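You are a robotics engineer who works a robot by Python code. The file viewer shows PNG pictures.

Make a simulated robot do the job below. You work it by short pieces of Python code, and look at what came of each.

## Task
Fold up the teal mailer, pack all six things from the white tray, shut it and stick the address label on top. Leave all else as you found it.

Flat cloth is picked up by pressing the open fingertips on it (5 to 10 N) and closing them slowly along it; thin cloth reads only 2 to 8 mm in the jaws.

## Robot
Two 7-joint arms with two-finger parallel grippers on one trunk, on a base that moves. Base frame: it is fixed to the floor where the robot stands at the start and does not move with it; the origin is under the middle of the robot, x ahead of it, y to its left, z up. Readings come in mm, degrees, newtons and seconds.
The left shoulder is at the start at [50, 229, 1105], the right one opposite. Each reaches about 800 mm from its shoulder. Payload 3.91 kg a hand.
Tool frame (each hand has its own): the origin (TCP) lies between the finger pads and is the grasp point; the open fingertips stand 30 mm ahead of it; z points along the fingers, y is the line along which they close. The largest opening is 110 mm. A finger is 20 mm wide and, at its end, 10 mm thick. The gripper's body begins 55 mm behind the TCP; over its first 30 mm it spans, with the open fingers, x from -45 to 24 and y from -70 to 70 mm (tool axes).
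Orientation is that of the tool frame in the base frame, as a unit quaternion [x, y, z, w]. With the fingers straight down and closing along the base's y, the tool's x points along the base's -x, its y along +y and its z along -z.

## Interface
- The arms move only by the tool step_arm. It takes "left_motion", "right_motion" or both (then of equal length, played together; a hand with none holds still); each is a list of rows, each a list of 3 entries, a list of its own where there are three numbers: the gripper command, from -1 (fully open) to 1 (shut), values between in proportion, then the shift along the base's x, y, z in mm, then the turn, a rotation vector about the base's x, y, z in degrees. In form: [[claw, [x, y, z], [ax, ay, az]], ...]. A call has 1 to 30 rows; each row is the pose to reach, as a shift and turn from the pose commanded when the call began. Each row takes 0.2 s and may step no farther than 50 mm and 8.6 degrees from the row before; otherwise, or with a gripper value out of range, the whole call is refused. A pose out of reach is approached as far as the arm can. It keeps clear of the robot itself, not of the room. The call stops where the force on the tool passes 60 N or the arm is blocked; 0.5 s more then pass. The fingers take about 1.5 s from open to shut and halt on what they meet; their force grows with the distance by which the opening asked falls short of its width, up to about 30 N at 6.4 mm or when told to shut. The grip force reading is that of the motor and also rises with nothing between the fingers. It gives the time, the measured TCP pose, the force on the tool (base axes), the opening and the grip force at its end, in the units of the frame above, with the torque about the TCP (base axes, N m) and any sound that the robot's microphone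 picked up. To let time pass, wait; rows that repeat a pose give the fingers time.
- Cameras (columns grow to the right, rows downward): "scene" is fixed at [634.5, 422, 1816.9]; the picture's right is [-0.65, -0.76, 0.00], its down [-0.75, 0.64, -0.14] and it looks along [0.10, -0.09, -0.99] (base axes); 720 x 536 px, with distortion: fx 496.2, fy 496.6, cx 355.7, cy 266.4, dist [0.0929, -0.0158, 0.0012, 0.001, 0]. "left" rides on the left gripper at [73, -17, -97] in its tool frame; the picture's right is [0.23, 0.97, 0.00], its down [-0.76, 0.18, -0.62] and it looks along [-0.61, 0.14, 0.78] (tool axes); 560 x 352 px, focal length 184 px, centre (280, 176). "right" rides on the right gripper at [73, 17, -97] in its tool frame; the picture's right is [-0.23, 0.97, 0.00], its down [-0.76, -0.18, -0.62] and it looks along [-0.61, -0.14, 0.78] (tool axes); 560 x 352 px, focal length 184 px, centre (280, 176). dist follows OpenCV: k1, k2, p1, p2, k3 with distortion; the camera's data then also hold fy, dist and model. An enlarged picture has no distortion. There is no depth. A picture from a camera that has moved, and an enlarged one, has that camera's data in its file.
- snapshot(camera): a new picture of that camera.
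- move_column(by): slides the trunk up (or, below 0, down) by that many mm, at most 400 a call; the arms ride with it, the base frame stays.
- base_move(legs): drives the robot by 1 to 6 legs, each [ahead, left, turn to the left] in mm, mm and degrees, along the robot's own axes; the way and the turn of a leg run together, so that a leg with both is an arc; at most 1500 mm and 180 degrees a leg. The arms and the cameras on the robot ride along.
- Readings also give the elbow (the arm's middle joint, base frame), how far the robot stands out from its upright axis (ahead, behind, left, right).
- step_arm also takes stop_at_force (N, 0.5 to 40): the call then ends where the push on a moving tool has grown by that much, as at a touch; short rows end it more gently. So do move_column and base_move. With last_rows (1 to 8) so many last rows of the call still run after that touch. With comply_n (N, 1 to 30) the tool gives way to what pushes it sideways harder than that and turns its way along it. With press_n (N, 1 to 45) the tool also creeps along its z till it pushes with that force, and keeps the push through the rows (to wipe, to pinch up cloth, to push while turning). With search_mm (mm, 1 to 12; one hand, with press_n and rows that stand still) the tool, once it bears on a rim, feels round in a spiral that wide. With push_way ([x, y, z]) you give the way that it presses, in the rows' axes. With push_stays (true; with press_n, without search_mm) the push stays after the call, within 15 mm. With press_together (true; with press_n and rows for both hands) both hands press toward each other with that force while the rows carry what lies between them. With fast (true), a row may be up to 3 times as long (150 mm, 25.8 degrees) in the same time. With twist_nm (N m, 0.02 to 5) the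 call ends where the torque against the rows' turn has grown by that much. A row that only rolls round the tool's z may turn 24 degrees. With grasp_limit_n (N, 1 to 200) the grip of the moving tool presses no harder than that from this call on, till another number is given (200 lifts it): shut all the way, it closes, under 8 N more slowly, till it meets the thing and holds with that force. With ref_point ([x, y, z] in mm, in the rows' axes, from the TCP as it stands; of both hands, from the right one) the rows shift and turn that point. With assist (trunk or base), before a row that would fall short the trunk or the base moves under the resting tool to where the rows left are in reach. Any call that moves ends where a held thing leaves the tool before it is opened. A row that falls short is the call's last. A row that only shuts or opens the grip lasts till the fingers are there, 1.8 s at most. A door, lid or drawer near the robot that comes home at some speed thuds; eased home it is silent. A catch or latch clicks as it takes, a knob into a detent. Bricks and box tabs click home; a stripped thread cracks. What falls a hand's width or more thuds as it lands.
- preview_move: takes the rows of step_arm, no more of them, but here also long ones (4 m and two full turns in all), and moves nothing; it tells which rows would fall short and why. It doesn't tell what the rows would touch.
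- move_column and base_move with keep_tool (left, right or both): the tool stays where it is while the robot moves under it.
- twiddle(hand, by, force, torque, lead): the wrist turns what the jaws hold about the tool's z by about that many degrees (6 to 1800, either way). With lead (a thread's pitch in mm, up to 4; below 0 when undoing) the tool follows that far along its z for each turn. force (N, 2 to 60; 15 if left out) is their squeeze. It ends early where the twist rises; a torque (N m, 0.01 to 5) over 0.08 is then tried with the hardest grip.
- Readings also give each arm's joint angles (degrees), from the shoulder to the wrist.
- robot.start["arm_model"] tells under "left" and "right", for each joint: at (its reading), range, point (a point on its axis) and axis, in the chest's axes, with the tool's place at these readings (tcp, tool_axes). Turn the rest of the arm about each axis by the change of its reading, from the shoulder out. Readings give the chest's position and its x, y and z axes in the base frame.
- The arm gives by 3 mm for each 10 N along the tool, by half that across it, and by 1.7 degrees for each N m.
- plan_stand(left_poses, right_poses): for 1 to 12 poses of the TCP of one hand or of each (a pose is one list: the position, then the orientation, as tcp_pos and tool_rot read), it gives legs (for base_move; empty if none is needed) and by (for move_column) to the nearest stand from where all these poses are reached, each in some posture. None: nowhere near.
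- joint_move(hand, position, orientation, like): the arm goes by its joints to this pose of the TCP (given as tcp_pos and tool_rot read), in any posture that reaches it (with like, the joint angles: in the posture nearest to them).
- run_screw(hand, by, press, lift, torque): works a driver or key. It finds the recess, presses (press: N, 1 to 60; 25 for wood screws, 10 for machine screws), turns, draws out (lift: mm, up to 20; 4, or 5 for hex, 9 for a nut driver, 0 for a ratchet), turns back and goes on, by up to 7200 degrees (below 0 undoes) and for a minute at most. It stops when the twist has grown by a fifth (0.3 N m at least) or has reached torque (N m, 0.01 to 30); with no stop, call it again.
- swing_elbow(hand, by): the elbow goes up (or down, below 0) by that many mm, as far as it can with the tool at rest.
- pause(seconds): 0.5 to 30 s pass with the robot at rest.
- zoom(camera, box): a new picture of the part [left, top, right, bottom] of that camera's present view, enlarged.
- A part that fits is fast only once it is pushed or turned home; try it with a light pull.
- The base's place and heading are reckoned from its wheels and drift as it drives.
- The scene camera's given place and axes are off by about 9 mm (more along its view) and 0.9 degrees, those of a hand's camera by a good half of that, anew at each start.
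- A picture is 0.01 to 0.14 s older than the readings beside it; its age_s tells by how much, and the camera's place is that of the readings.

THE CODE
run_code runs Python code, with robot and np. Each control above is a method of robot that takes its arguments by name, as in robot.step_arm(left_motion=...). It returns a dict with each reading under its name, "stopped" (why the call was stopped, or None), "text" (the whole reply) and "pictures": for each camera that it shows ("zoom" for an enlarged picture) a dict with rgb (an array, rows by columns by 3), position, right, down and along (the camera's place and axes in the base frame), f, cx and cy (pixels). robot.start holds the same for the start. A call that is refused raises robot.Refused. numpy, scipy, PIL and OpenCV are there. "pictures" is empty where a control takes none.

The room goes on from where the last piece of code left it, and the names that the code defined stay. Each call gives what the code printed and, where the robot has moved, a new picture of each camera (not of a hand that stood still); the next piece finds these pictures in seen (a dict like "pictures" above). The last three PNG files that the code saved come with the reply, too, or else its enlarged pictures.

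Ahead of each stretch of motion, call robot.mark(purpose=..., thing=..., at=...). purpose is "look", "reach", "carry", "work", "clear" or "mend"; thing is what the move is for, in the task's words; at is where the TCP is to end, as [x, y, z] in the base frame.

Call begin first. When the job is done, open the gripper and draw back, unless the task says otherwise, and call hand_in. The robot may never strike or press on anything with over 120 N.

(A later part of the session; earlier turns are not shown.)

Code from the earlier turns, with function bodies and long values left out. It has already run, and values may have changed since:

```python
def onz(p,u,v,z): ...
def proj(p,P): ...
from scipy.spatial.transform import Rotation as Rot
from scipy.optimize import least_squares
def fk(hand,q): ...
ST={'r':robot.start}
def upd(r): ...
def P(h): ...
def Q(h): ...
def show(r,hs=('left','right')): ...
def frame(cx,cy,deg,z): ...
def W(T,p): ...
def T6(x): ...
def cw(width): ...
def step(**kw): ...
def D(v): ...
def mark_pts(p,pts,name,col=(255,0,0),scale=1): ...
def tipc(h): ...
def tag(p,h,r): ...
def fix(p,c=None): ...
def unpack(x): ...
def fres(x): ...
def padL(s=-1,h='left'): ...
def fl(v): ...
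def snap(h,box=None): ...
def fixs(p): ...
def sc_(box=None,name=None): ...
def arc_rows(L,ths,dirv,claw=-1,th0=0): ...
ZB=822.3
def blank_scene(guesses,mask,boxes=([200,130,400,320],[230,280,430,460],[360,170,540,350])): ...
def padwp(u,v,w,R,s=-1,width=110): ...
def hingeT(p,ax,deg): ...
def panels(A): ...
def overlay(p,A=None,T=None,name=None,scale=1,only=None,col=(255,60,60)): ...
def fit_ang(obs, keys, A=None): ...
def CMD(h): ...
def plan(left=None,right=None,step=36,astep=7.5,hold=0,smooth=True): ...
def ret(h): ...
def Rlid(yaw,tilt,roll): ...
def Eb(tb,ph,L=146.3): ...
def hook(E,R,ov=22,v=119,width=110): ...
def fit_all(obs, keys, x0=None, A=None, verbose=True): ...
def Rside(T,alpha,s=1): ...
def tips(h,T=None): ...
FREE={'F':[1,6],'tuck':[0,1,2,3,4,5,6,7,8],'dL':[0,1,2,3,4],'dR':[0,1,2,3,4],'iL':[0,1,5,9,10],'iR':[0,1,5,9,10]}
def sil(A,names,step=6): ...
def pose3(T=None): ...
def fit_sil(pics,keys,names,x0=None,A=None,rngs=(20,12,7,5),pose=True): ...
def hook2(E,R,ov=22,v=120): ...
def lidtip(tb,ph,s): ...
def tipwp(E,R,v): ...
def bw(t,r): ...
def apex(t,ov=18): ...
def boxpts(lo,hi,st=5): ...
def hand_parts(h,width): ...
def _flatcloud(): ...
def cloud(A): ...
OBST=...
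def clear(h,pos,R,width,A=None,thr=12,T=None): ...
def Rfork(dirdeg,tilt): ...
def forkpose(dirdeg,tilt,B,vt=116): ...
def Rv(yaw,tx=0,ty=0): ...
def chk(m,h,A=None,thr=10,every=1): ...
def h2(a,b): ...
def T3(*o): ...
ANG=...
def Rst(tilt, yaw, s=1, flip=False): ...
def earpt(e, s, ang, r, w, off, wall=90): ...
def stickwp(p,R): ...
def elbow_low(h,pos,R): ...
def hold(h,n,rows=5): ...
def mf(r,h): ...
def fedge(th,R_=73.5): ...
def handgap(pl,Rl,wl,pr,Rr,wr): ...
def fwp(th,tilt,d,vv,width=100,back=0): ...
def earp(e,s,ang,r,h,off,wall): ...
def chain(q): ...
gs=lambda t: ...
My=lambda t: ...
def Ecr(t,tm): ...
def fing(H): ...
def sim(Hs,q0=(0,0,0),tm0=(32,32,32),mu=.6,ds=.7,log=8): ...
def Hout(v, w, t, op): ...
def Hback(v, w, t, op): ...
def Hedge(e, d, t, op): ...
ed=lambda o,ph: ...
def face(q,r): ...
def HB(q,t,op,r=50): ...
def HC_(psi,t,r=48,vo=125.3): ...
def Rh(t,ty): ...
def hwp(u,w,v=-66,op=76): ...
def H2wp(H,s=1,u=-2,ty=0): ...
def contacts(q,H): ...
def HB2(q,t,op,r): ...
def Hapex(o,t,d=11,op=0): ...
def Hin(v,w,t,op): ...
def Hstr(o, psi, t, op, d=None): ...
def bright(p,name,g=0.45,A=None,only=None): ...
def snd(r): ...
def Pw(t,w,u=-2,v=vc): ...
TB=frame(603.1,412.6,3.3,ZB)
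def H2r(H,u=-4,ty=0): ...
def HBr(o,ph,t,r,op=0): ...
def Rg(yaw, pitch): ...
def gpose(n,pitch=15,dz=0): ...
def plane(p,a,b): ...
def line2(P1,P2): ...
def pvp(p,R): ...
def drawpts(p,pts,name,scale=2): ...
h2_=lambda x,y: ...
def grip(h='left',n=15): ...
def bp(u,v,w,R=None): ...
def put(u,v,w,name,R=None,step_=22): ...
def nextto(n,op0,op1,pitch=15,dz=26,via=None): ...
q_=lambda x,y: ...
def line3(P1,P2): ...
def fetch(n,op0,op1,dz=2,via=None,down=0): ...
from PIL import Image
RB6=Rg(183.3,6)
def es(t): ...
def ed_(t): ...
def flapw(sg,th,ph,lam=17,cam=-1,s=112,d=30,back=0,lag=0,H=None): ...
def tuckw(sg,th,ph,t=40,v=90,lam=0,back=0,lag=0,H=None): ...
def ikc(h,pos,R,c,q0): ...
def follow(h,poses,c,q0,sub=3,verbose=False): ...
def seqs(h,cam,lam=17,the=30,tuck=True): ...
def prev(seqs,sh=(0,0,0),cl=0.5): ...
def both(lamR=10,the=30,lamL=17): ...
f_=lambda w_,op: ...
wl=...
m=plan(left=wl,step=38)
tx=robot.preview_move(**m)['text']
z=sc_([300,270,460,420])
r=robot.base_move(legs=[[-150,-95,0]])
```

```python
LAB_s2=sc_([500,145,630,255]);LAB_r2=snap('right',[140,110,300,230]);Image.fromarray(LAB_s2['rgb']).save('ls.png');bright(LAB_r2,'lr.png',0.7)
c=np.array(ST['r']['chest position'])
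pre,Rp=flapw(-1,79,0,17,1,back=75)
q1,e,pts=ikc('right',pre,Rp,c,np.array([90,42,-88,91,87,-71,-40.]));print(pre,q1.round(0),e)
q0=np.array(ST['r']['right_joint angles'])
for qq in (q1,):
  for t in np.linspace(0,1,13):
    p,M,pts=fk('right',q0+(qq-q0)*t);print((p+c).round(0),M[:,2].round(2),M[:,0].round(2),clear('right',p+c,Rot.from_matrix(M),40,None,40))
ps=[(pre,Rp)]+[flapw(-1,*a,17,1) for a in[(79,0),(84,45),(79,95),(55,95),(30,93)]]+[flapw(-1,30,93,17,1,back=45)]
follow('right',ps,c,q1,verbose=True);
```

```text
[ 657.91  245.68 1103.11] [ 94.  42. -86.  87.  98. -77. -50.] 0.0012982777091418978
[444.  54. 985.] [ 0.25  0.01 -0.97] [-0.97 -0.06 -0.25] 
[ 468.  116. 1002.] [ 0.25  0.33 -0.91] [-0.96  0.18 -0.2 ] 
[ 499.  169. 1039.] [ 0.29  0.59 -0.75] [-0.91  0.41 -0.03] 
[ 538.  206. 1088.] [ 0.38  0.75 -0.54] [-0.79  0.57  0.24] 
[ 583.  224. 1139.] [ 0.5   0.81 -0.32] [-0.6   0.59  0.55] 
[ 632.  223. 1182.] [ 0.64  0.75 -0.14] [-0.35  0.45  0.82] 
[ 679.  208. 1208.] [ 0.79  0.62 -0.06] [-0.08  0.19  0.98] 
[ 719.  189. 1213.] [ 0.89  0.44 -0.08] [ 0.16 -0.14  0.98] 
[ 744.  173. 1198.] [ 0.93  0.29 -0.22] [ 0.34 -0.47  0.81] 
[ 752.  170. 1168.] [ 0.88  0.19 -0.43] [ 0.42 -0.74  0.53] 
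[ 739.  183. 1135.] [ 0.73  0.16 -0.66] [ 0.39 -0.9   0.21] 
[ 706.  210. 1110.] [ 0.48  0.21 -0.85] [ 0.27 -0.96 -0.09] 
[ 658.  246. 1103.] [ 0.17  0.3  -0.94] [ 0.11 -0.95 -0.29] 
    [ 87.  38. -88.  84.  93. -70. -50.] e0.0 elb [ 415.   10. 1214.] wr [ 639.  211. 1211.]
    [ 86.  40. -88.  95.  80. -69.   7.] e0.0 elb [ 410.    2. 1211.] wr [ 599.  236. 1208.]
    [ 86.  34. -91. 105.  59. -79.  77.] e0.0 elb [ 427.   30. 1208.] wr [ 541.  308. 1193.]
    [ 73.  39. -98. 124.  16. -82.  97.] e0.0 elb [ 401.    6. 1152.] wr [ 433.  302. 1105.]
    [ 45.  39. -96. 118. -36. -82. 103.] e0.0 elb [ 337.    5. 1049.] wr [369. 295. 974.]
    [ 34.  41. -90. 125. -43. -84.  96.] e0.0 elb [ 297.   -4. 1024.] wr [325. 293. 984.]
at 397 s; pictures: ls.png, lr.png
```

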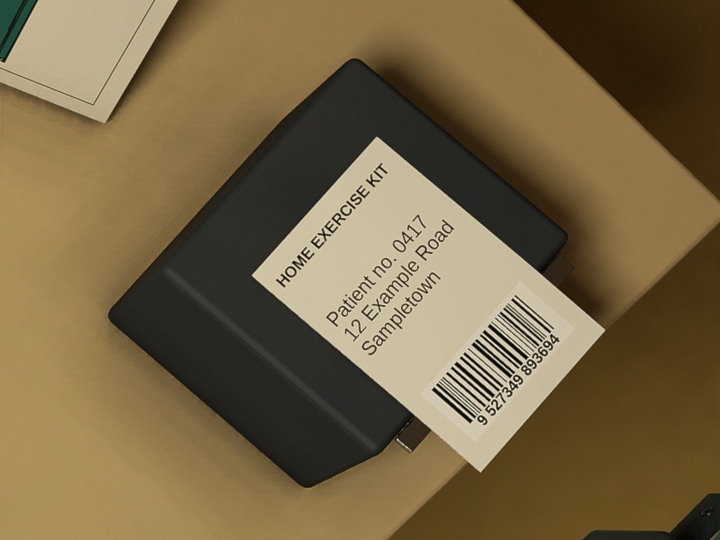

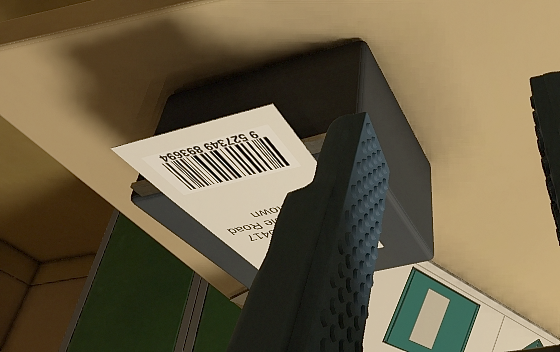

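```python
s=sc_();print([onz(s,*q,822).round(0) for q in[(343,103),(512,168)]],[onz(s,591,38,zz).round(0) for zz in(1000,1050,1100)])
pre2=pre+[-70,-25,-8]
q1,e,pts=ikc('right',pre2,Rp,c,np.array([90,42,-88,91,87,-71,-40.]));print(pre2,q1.round(0),e)
for t in np.linspace(0,1,9):
    p,M,pts=fk('right',q0+(q1-q0)*t);print((p+c).round(0),clear('right',p+c,Rot.from_matrix(M),40,None,50))
robot.mark(purpose='reach',thing='right dust flap',at=fl(pre2))
r=robot.joint_move(hand='right',position=fl(pre2),orientation=[float(x) for x in Rp.as_quat()],like=fl(q1));upd(r);show(r);print(r['right_elbow'],r['chest position'])
```

```text
[array([1023.,  132.,  822.]), array([686., -42., 822.])] [array([ 761., -215., 1000.]), array([ 753., -176., 1050.]), array([ 745., -137., 1100.])]
[ 587.91  220.68 1095.11] [ 93.  55. -86. 106.  97. -76. -44.] 0.0006749768049530962
[444.  54. 985.] 
[ 470.  148. 1020.] 
[ 511.  212. 1089.] 
[ 568.  233. 1162.] 
[ 629.  218. 1206.] 
[ 677.  189. 1203.] 
[ 690.  175. 1163.] 
[ 658.  188. 1115.] 
[ 588.  221. 1095.] 
t 402.1 stopped None
  left [ 392.3  509.6 1021.5] z [0.103, -0.139, -0.985] x [-0.565, 0.807, -0.173] F [0.4, 0.7, 0.6] w 40.0 gf 0.1 q [77.0, 40.7, -83.2, 141.2, 75.4, -89.5, 44.1]
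  right [ 588.2  222.  1095. ] z [0.162, 0.303, -0.939] x [0.112, -0.951, -0.287] F [-0.5, 0.3, 0.2] w 40.1 gf 0.1 q [89.4, 55.1, -81.2, 106.0, 95.6, -78.3, -44.0]
[360.2, -51.5, 1233.4] [109.8, 417.8, 1231.3]
at 402 s; pictures: scene, right
```

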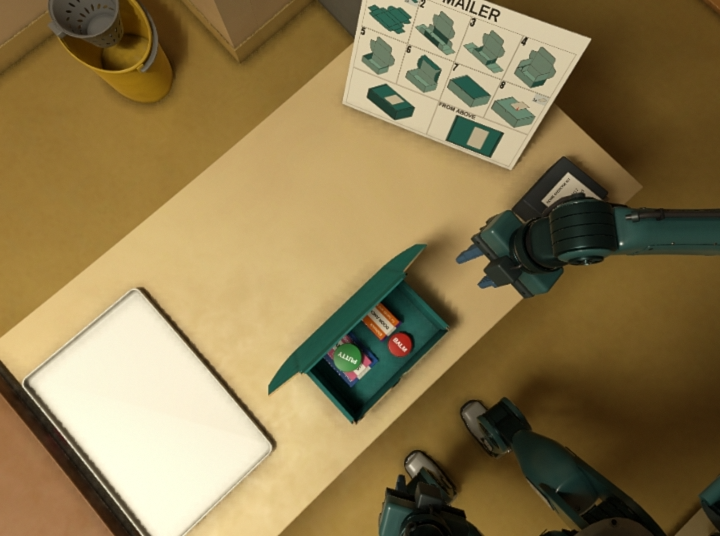

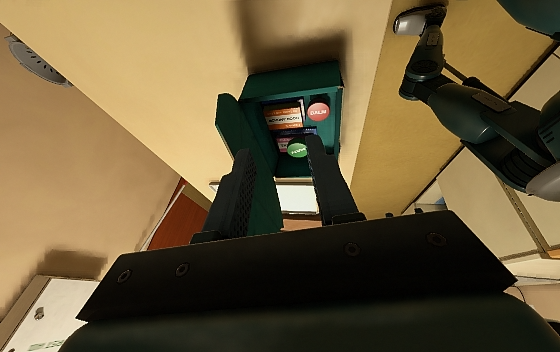

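```python
zr=snap('right',[180,40,380,220]);zl=snap('left',[250,100,490,280]);zs=sc_([255,230,465,430])
bright(zr,'a.png',0.55,ANG,only=['F','B','lid','tuck','dL','dR','oL','oR']);bright(zl,'b.png',0.55,ANG,only=['F','B','lid','tuck','dL','dR','oL','oR']);bright(zs,'c.png',0.7,ANG,only=['F','B','lid','tuck','dL','dR','oL','oR'])
print(FREE)
```

```text
{'F': [1, 6], 'tuck': [0, 1, 2, 3, 4, 5, 6, 7, 8], 'dL': [0, 1, 2, 3, 4], 'dR': [0, 1, 2, 3, 4], 'iL': [0, 1, 5, 9, 10], 'iR': [0, 1, 5, 9, 10], 'eFL': [2, 3, 4], 'eFR': [2, 3, 4], 'eBL': [2, 3, 4], 'eBR': [2, 3, 4]}
at 402 s; pictures: a.png, b.png, c.png
```

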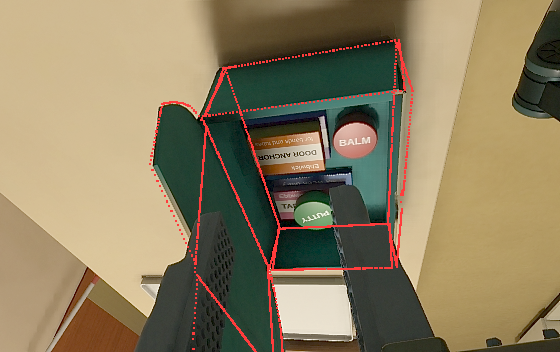

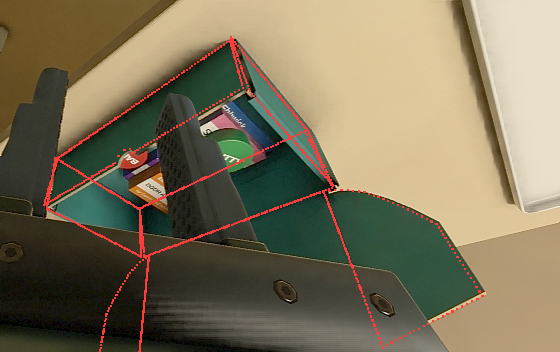

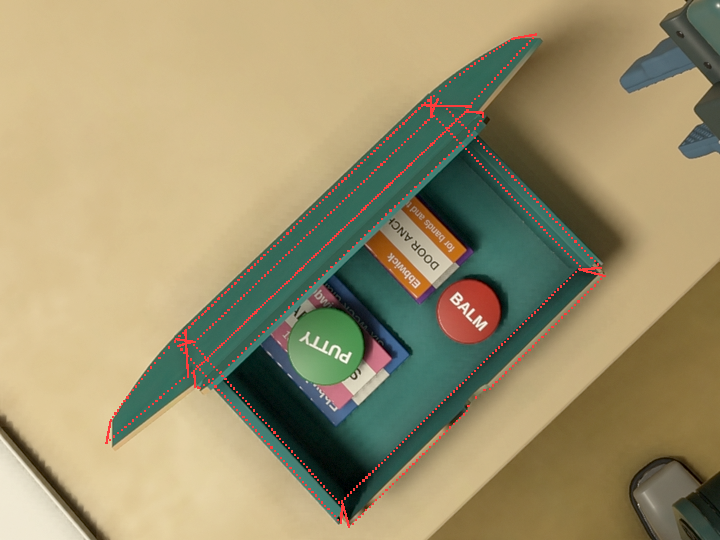

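```python
ANG['lid']=17.3;th0=180-85-17.3;print(th0)
pl,Rl=flapw(1,th0,0,17,1,back=48);pr,Rr=flapw(-1,th0,0,17,1,back=48)
wl=[(np.array([530,560,1072.]),Rl,cw(40)),(pl+[-35,0,6],Rl,cw(40)),(pl,Rl,cw(40))]
wr=[(pr+[-25,-6,10],Rr,cw(40)),(pr,Rr,cw(40))]
m=plan(left=wl,right=wr,step=36);chk(m,'left',thr=14);chk(m,'right',thr=14);tx=robot.preview_move(**m)['text'];print(len(m['left_motion']),tx);assert 'every row' in tx
robot.mark(purpose='reach',thing='dust flaps',at=fl(pl))
r=step(**m);show(r)
zr=snap('right',[170,20,390,220]);zl=snap('left',[170,20,390,220]);zs=sc_([255,230,465,430])
on=['F','B','lid','tuck','dL','dR','oL','oR']
for q,n in((zr,'a'),(zl,'b')):
    im=(255*(q['rgb']/255.)**0.6).astype(np.uint8);qq=dict(q);qq['rgb']=im;overlay(qq,ANG,name=n+'.png',scale=2,only=on)
```

```text
77.7
  row 0 f+-chest:10 f--chest:0 carriage-chest:0 body-chest:0 wrist-chest:0 cam-chest:0
  row 1 f--chest:0 carriage-chest:0 body-chest:0 wrist-chest:0 cam-chest:0
  row 2 f--chest:12 carriage-chest:5 body-chest:0 wrist-chest:0 cam-chest:0
  row 3 body-chest:0 wrist-chest:0 cam-chest:5
10 every row is in reach
t 405.3 stopped None
  left [ 639.3  580.7 1076.4] z [0.222, -0.277, -0.935] x [0.005, 0.959, -0.283] F [0.1, 0.1, -0.3] w 40.0 gf 0.1 q [82.8, 44.5, -75.8, 96.2, 86.2, -78.8, -37.9]
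  right [ 658.4  253.1 1077.7] z [0.189, 0.306, -0.933] x [0.119, -0.95, -0.288] F [0.3, -0.2, 0.7] w 40.1 gf 0.1 q [88.4, 42.9, -83.1, 89.2, 93.3, -75.4, -49.2]
at 405 s; pictures: scene, right, left, a.png, b.png
```

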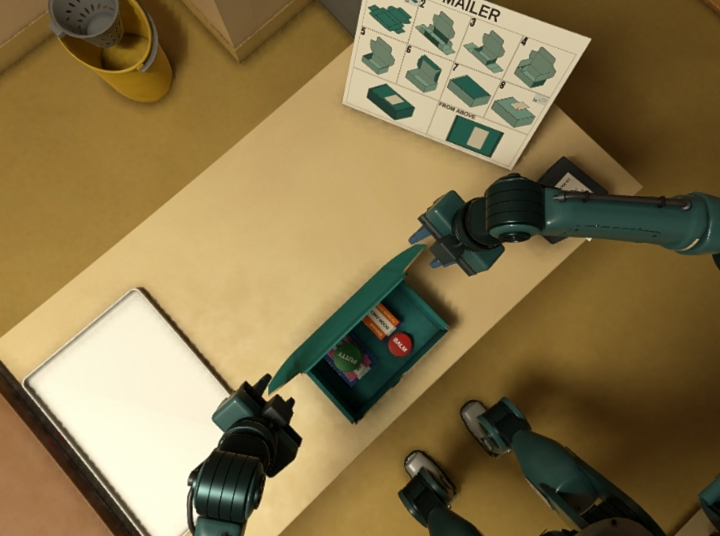

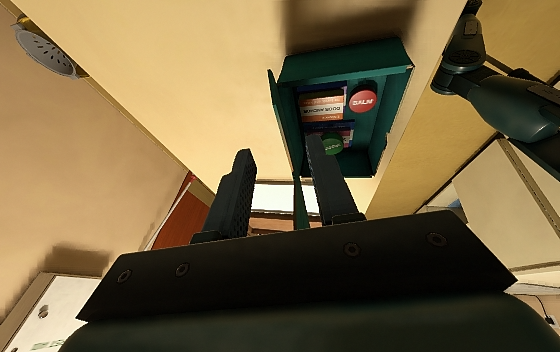

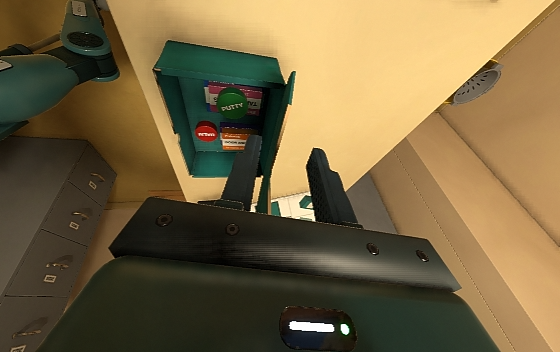

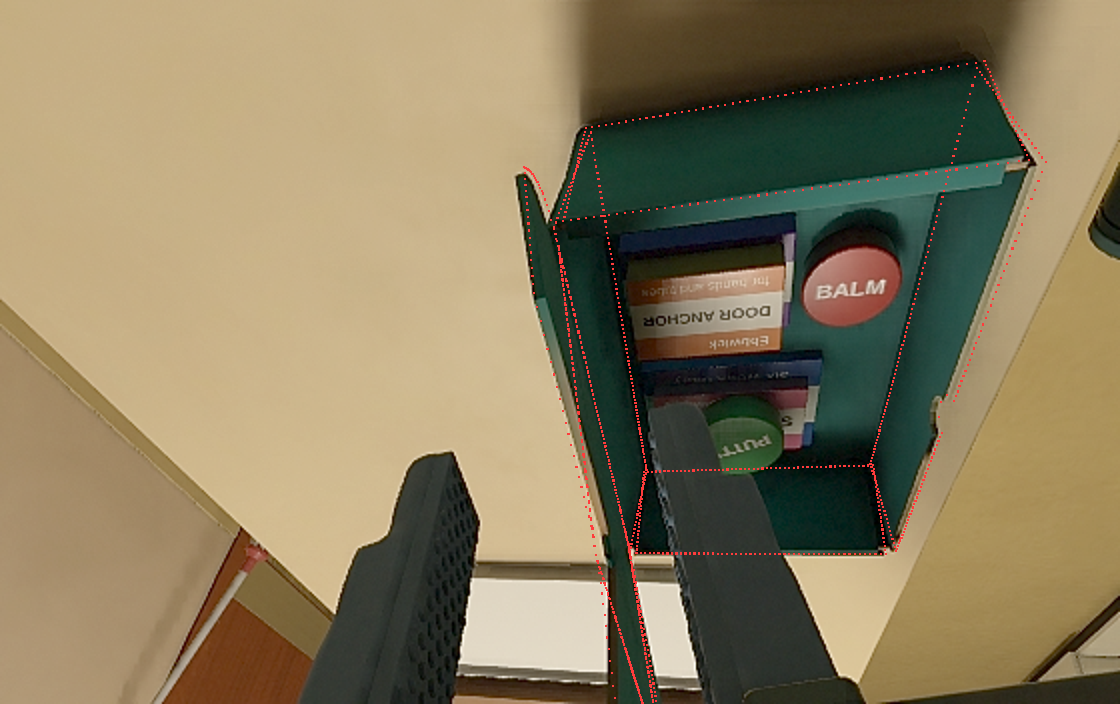

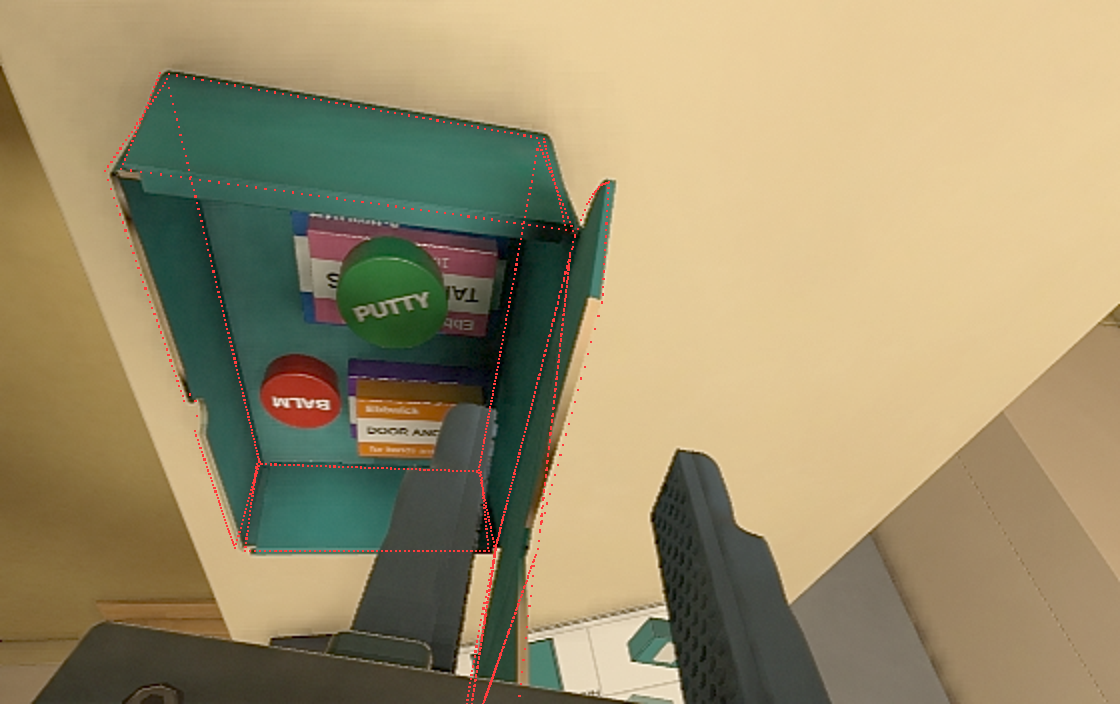

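```python
OBST['chest']=([50,236,900],[252,596,1300])
h2=lambda u,v:((u+.5)/2-.5,(v+.5)/2-.5)
obs=[(zr,'dR',1,*h2(541,298)),(zr,'dR',0,*h2(606,535)),(zr,'dR',2,*h2(521,177)),(zr,'F',1,*h2(1033,163)),(zr,'F',7,*h2(892,549)),(zr,'oR',0,*h2(972,59)),(zr,'oR',3,*h2(585,128)),
     (zl,'dL',1,*h2(594,299)),(zl,'dL',0,*h2(527,528)),(zl,'dL',2,*h2(610,182)),(zl,'F',7,*h2(114,174)),(zl,'F',1,*h2(243,548)),(zl,'oL',0,*h2(168,73)),(zl,'oL',3,*h2(545,134))]
keys=['F','B','lid','dL','dR']
def ff(x):
    A=dict(ANG);A.update(zip(keys,x[3:]));T=frame(x[0],x[1],x[2],ZB);Pn=panels(A)
    return np.concatenate([proj(p,W(T,Pn[n][i]))[0]-[u,v] for p,n,i,u,v in obs]+[0.3*(x[3:]-[ANG[k] for k in keys])])
s_=least_squares(ff,list(pose3())+[ANG[k]+.01 for k in keys]);print(pose3(),s_.x.round(1),s_.fun.round(1))
print([ (p is zr, round(float(np.linalg.norm(W(TB,panels(ANG)[n][i])-p['position'])/p['f']),2)) for p,n,i,u,v in obs])
```

```text
[np.float64(603.1), np.float64(415.1), np.float64(3.3000000000000003)] [605.4 415.8   3.7  84.8  87.1  16.7  -2.8  -1.5] [-1.6 -1.3 -0.3 -0.2  0.7 -2.8 -0.5  0.6 -0.1  1.2  1.8  1.9 -2.7  1.9
  0.8 -0.  -1.1 -0.7 -0.7 -1.3 -0.3 -0.8 -0.6  0.  -1.7  0.1  1.2  1.5
  0.2  0.6 -0.2 -0.7 -0.5]
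[(True, 0.48), (True, 0.57), (True, 0.63), (True, 0.93), (True, 1.43), (True, 1.11), (True, 1.09), (False, 0.51), (False, 0.6), (False, 0.66), (False, 0.94), (False, 1.45), (False, 1.13), (False, 1.12)]
at 405 s; pictures: none, as the robot has not moved
```

```python
TB=frame(605.2,415.8,3.65,ZB);ANG.update(F=84.8,B=87.0,lid=16.7,dL=-2.5,dR=-1.5)
HH=np.array([79.13+73.55*np.cos(np.radians(87)),0,-1+73.55*np.sin(np.radians(87))]);th0=180-87-16.7;print(HH,th0)
pl,Rl=flapw(1,th0,-2.5,17,1);pr,Rr=flapw(-1,th0,-1.5,17,1)
m=plan(left=[(pl,Rl,cw(16))],right=[(pr,Rr,cw(16))],step=14);chk(m,'left',thr=6);chk(m,'right',thr=6)
robot.mark(purpose='reach',thing='dust flaps',at=fl(pl))
r=step(**m);show(r);print(P('left')-pl,P('right')-pr)
if max(np.linalg.norm(r['left_force']),np.linalg.norm(r['right_force']))<3:
    dl=pl-P('left');dr=pr-P('right')
    r=step(left_motion=[[1,[0,0,0],[0,0,0]]],right_motion=[[1,[0,0,0],[0,0,0]]],grasp_limit_n=200);show(r)
zr=snap('right',[170,20,390,220]);zl=snap('left',[170,20,390,220])
for q,n in((zr,'a'),(zl,'b')):
    im=(255*(q['rgb']/255.)**0.6).astype(np.uint8);qq=dict(q);qq['rgb']=im;overlay(qq,ANG,name=n+'.png',scale=2,only=on)
```

```text
[82.98  0.   72.45] 76.3
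t 407.1 stopped None
  left [ 646.3  570.4 1030.5] z [0.234, -0.28, -0.931] x [0.052, 0.96, -0.276] F [-0.4, 0.3, -0.4] w 15.8 gf 0.1 q [78.3, 42.7, -77.6, 94.7, 81.6, -73.6, -40.4]
  right [ 664.9  266.9 1030. ] z [0.202, 0.299, -0.933] x [0.149, -0.951, -0.273] F [-0.1, 0.0, 0.3] w 15.9 gf 0.0 q [83.6, 40.6, -84.6, 88.3, 88.3, -70.0, -49.9]
[-0.53  1.3  -1.34] [-0.41 -2.07 -1.68]
t 407.9 stopped None
  left [ 646.7  570.5 1030.8] z [0.237, -0.28, -0.93] x [0.05, 0.96, -0.276] F [-0.1, 0.9, 0.8] w 1.9 gf 30.0 q [78.2, 42.7, -77.6, 94.8, 81.4, -73.5, -40.3]
  right [ 665.2  266.8 1031.3] z [0.208, 0.299, -0.931] x [0.146, -0.951, -0.273] F [0.1, -0.9, 0.8] w 2.0 gf 29.8 q [83.6, 40.6, -84.6, 88.4, 88.2, -69.9, -49.7]
at 408 s; pictures: scene, right, left, a.png, b.png
```

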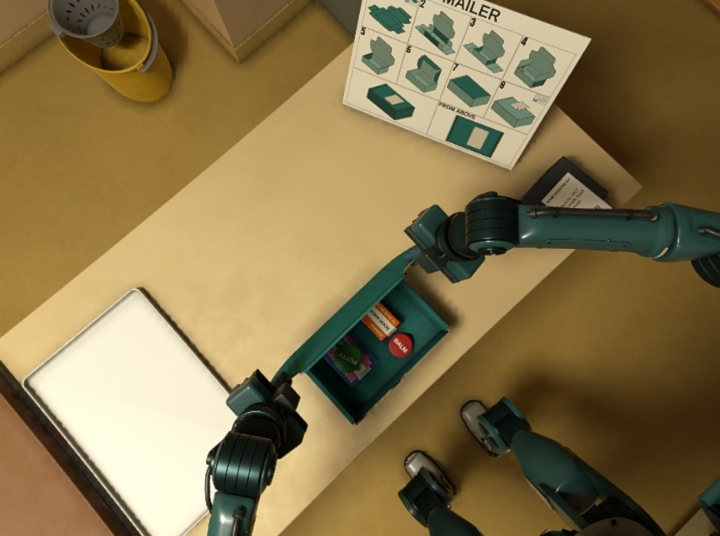

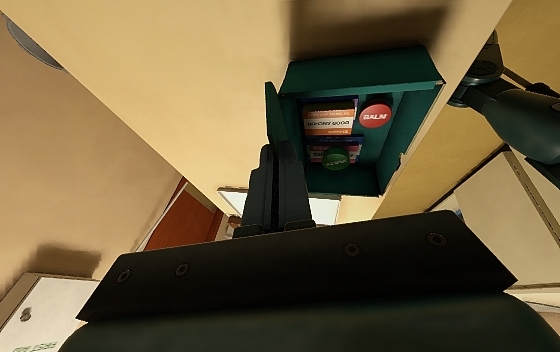

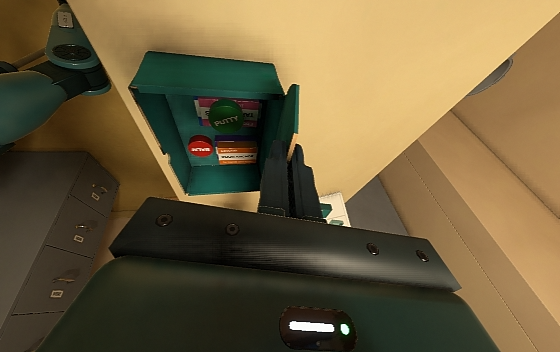

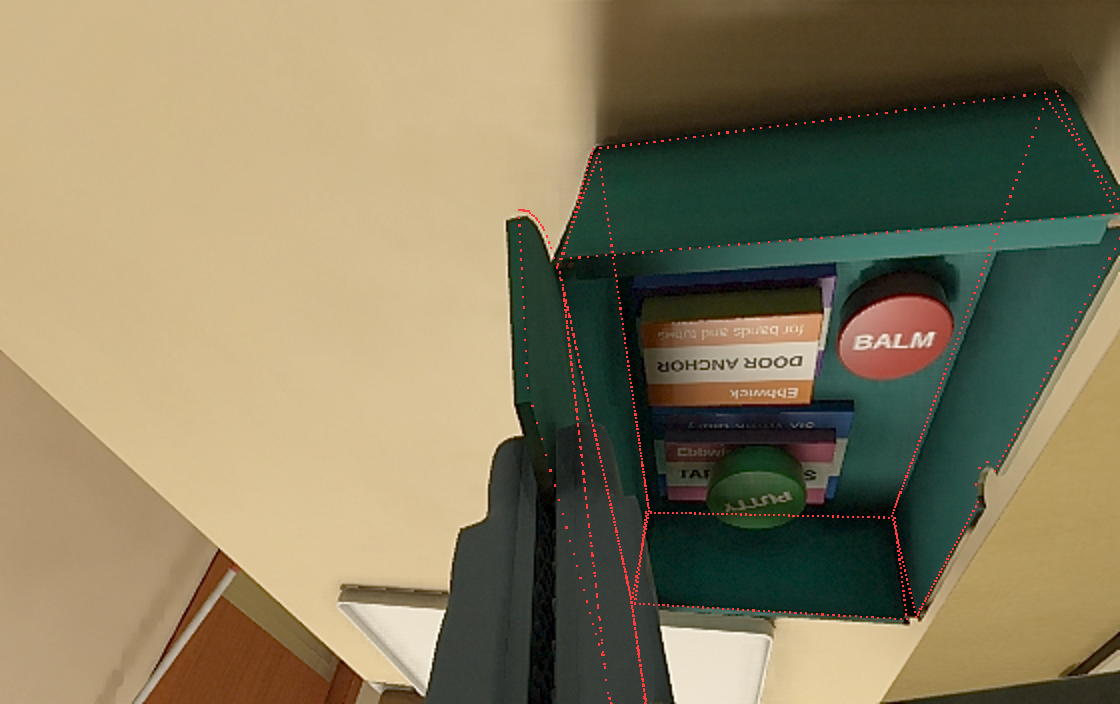

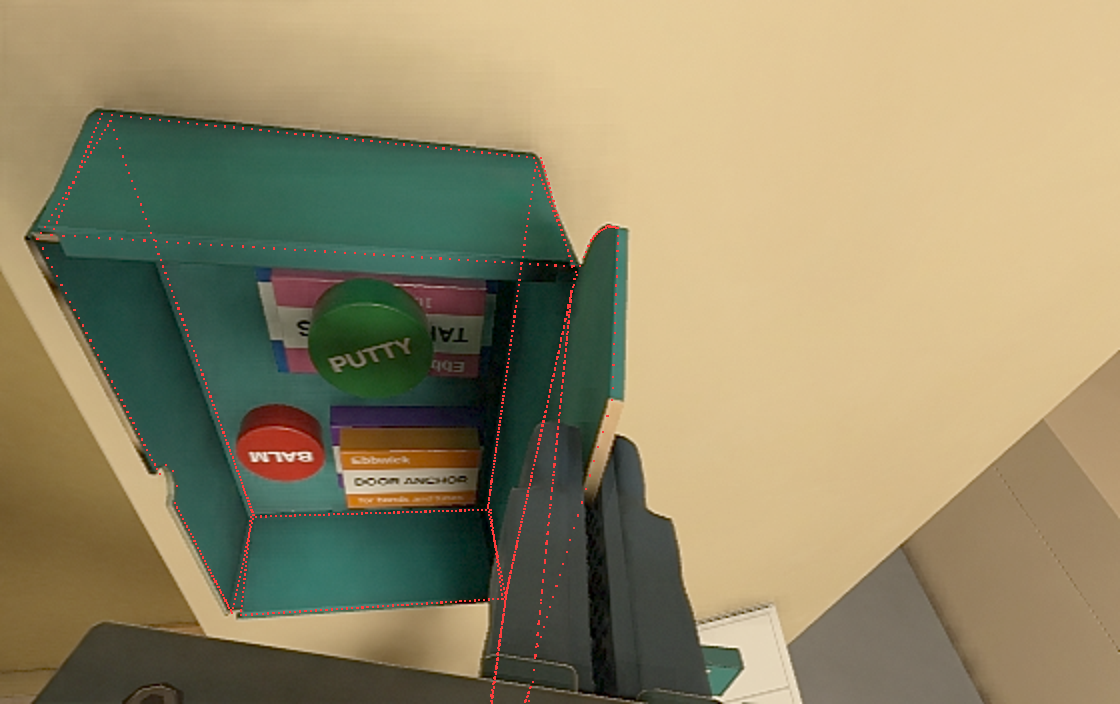

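```python
def Tflap(sg,th,ph,H=None):
    H=HH if H is None else H
    ef=np.cos(np.radians(ph))*np.array([0,sg,0])+np.sin(np.radians(ph))*ed_(th);a=es(th)
    T=np.eye(4);T[:3,:3]=np.stack([a,ef,np.cross(a,ef)],1);T[:3,3]=H+[0,sg*111.6,0];return TB@T
def Th(h):
    T=np.eye(4);T[:3,:3]=Q(h).as_matrix();T[:3,3]=P(h);return T
REL={'left':np.linalg.inv(Tflap(1,th0,-2.5))@Th('left'),'right':np.linalg.inv(Tflap(-1,th0,-1.5))@Th('right')}
def fw(h,th,ph,H=None,cl=1):
    T=Tflap(1 if h=='left' else -1,th,ph,H)@REL[h];return (T[:3,3],Rot.from_matrix(T[:3,:3]),cl)
def run2(pts,astep=6,H=None,**kw):
    m=plan(left=[fw('left',*a,H=H) for a in pts],right=[fw('right',*a,H=H) for a in pts],step=25,astep=astep)
    tx=robot.preview_move(**m)['text'];print(len(m['left_motion']),tx);assert 'every row' in tx
    r=step(**m,**kw);print('stopped',r['stopped'],r['time']);snd(r)
    for h in('left','right'):
        t=fw(h,*pts[-1],H=H);print(h,'err',(TB[:3,:3].T@(P(h)-t[0])).round(1),np.degrees((Q(h)*t[1].inv()).as_rotvec()).round(1),'F',r[h+'_force'],'T',r[h+'_wrist_torque'],'w',r[h+'_grip_width'],r[h+'_joint angles'])
    return r
def pics2(th,ph,g=0.6):
    A=dict(ANG);A.update(lid=180-A['B']-th,dL=ph,dR=ph);global zr,zl
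    zr=snap('right');zl=snap('left')
    for q,n in((zr,'a'),(zl,'b')):
        im=(255*(q['rgb']/255.)**g).astype(np.uint8);qq=dict(q);qq['rgb']=im;overlay(qq,A,name=n+'.png',scale=2,only=on)
    zs=sc_([255,230,465,430]);bright(zs,'c.png',0.7,A,only=on)
print(REL['left'][:3,3],REL['right'][:3,3])
robot.mark(purpose='work',thing='dust flaps',at=fl(fw('left',80,95)[0]))
r=run2([(78.5,5),(80.5,14),(82,23),(83.3,32),(84.3,41),(85,50)])
pics2(85,50)
```

```text
[139.69  40.17   0.34] [140.38  40.92  -0.39]
11 every row is in reach
stopped None 410.7
  sounds: []
left err [-1.5  0.9  0.4] [-0.3 -0.   0.1] F [-0.3, 3.4, 1.1] T [0.0, -0.13, -0.01] w 1.9 [77.8, 40.7, -78.1, 101.2, 70.4, -77.3, 23.1]
right err [ 0.1 -0.1  1.3] [ 0.3 -0.   0.2] F [-0.8, -2.9, 0.6] T [0.01, -0.05, 0.0] w 2.0 [85.4, 39.8, -87.6, 95.6, 78.5, -70.3, 13.4]
at 411 s; pictures: scene, right, left, a.png, b.png, c.png
```

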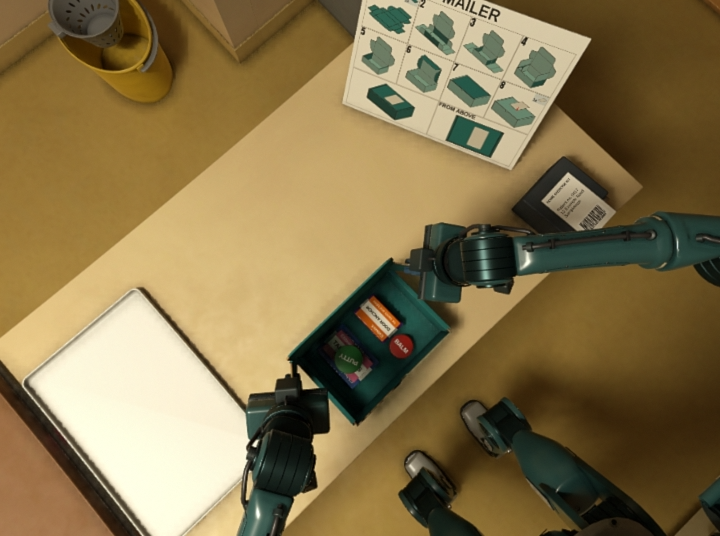

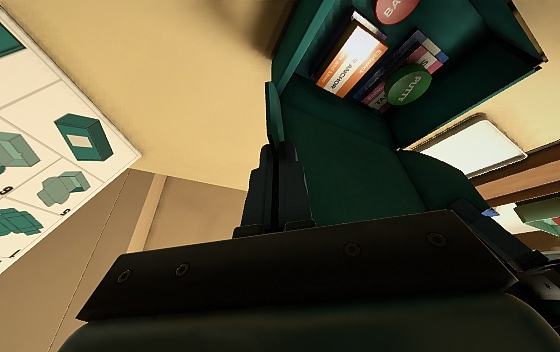

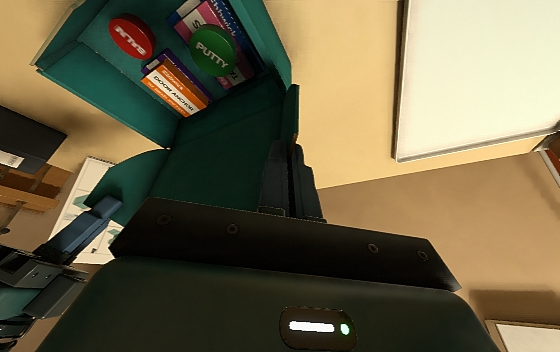

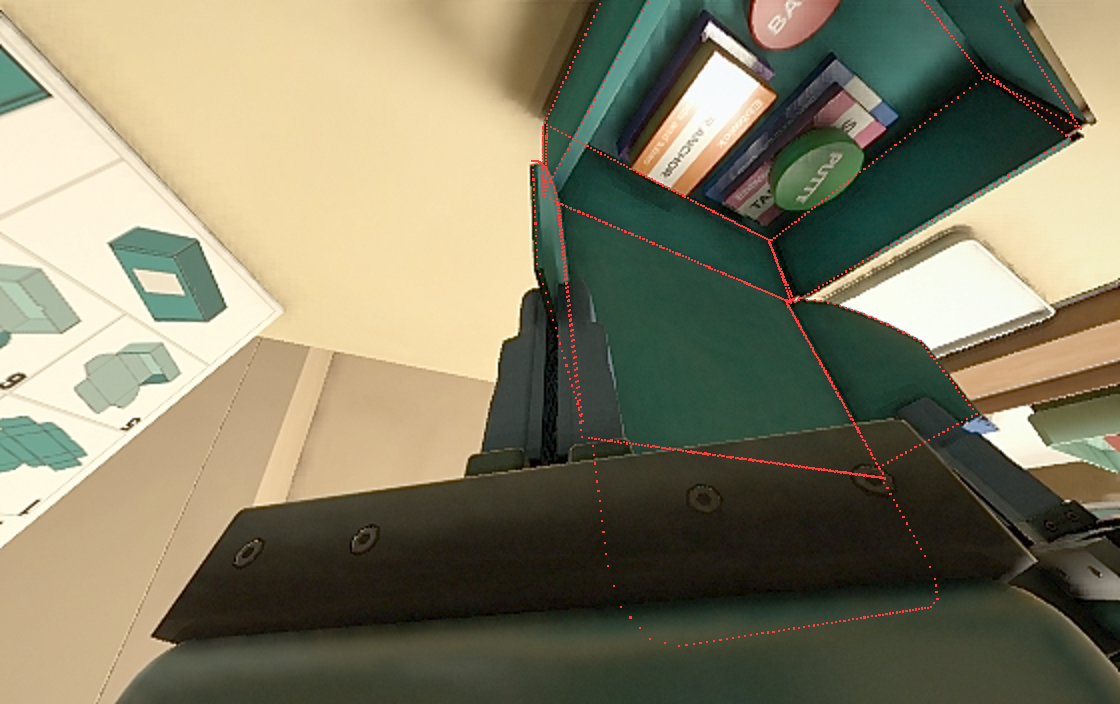

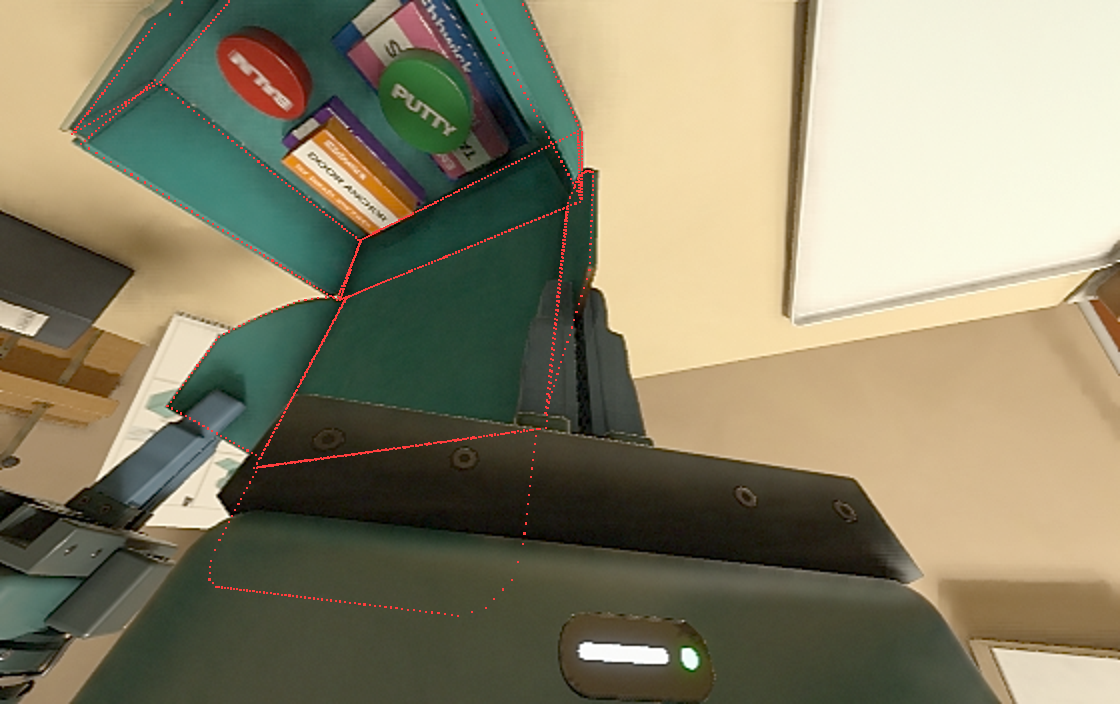

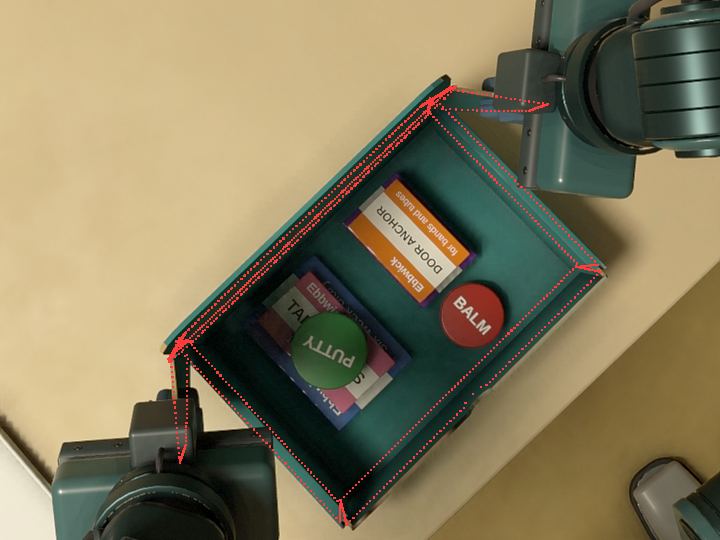

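```python
robot.mark(purpose='work',thing='dust flaps and lid',at=fl(fw('left',60,96)[0]))
r=run2([(85,59),(84.5,68),(83.5,77),(82,85),(79,92),(74,96),(67,96),(60,96)])
pics2(60,96)
```

```text
13 every row is in reach
stopped None 413.7
  sounds: []
left err [-0.6  0.6  0.3] [-0.  -0.5 -0.1] F [-1.1, 4.0, -0.2] T [0.0, -0.27, 0.04] w 1.9 [69.7, 34.5, -90.6, 122.6, 21.9, -92.5, 97.9]
right err [ 1.  -0.  -0.5] [ 0.2 -0.6  0.1] F [2.2, -3.8, 2.6] T [-0.01, -0.13, -0.11] w 2.0 [77.1, 38.6, -97.7, 122.3, 25.3, -81.0, 96.5]
at 414 s; pictures: scene, right, left, a.png, b.png, c.png
```

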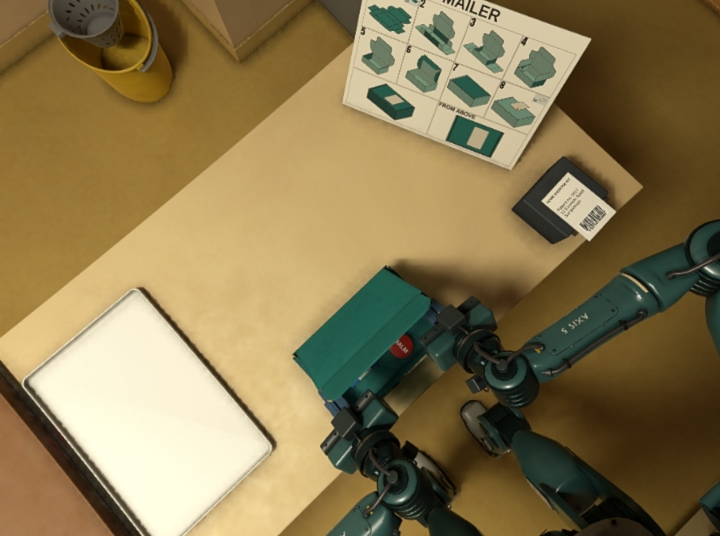

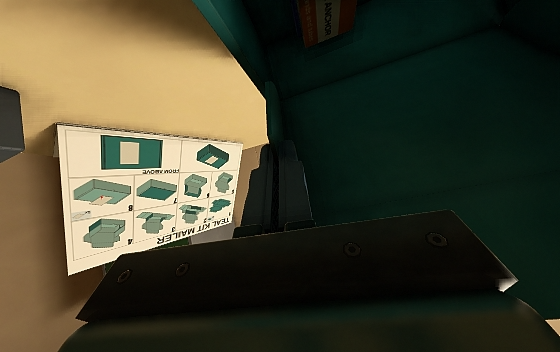

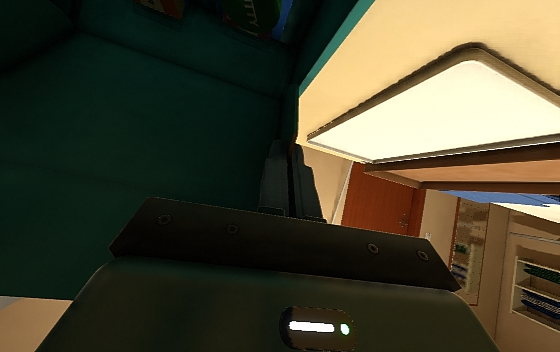

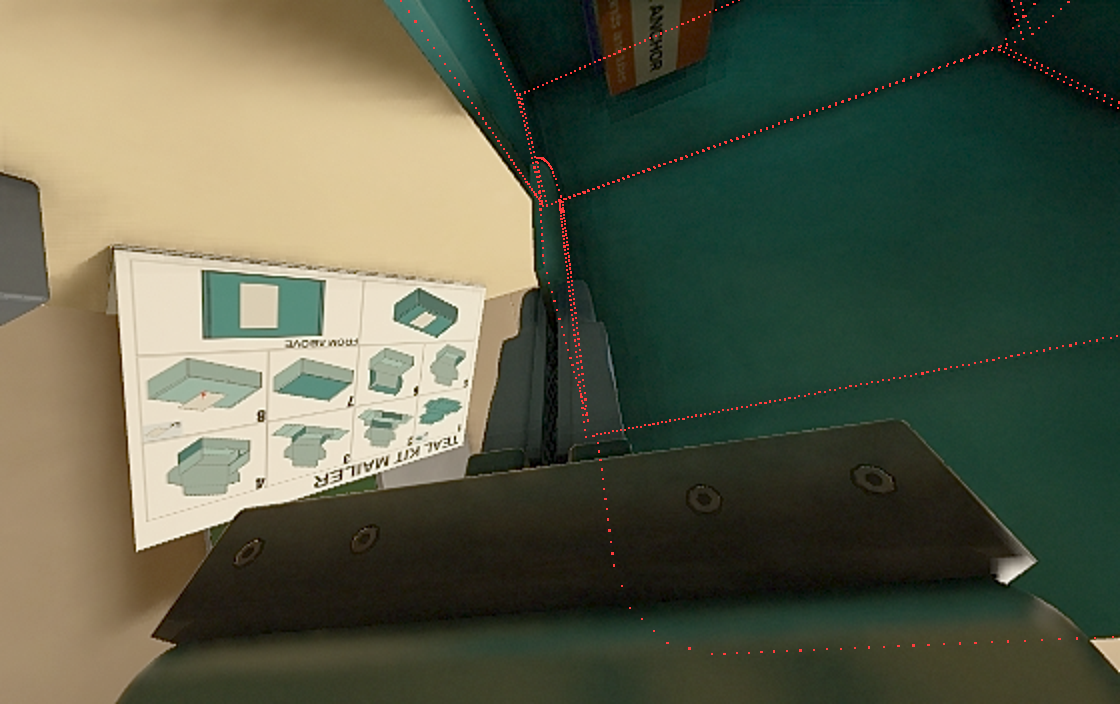

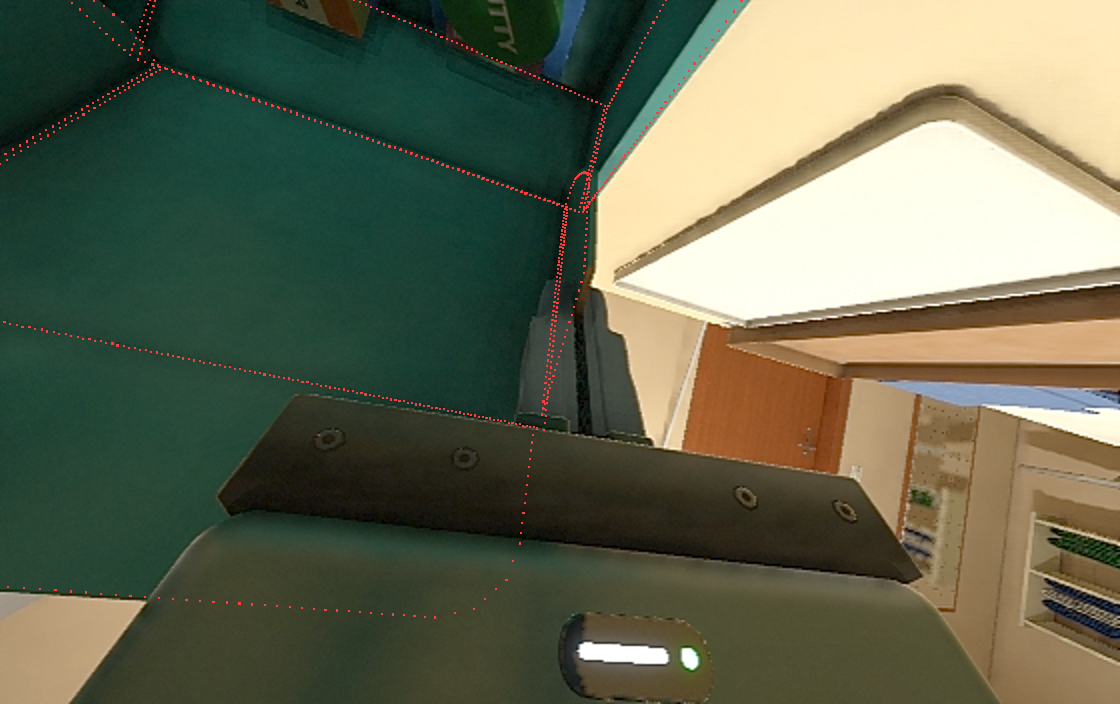

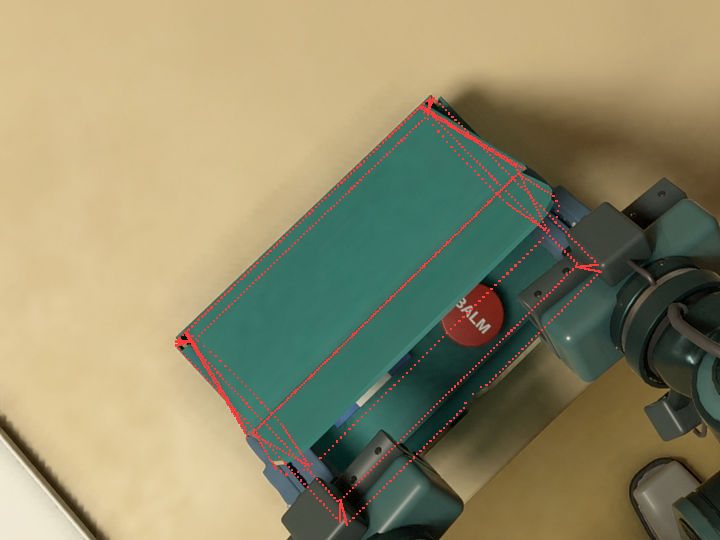

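```python
def AA(th,ph=90,tk=0): A=dict(ANG);A.update(lid=180-A['B']-th,dL=ph,dR=ph,tuck=tk);return A
for th in (45,30,27):
    for h in('left','right'): w_=fw(h,th,95);print(th,h,clear(h,w_[0],w_[1],2,AA(th,95,-4),16))
robot.mark(purpose='work',thing='mailer lid',at=fl(fw('left',30,94)[0]))
r=run2([(54,96),(48,96),(42,96),(36,95),(30,93)],stop_at_force=10)
pics2(30,93)
```

```text
45 left f+-dL:2 f--dL:0 body-tuck:10
45 right f+-dR:0 f--dR:2 body-tuck:9
30 left f+-dL:2 f--dL:0 body-tuck:10
30 right f+-dR:0 f--dR:2 body-tuck:9
27 left f+-eFL:15 f+-oL:12 f+-rL:13 f+-iL:12 f+-dL:2 f--dL:0 body-tuck:10
27 right f+-dR:0 f--eFR:14 f--oR:12 f--rR:12 f--iR:11 f--dR:2 body-tuck:9
7 every row is in reach
stopped None 417.3
  sounds: []
left err [ 1.2 -0.1  1.5] [-0.2 -0.  -0.2] F [-2.3, 4.8, -0.3] T [-0.16, -0.05, -0.14] w 1.9 [58.3, 30.1, -112.9, 117.2, -27.6, -99.6, 113.5]
right err [-1.  -0.7  0.6] [ 0.1 -0.2 -0.5] F [2.5, -2.4, 2.6] T [0.02, -0.13, 0.01] w 2.0 [61.0, 35.7, -115.0, 118.6, -29.5, -90.0, 114.9]
at 417 s; pictures: scene, right, left, a.png, b.png, c.png
```

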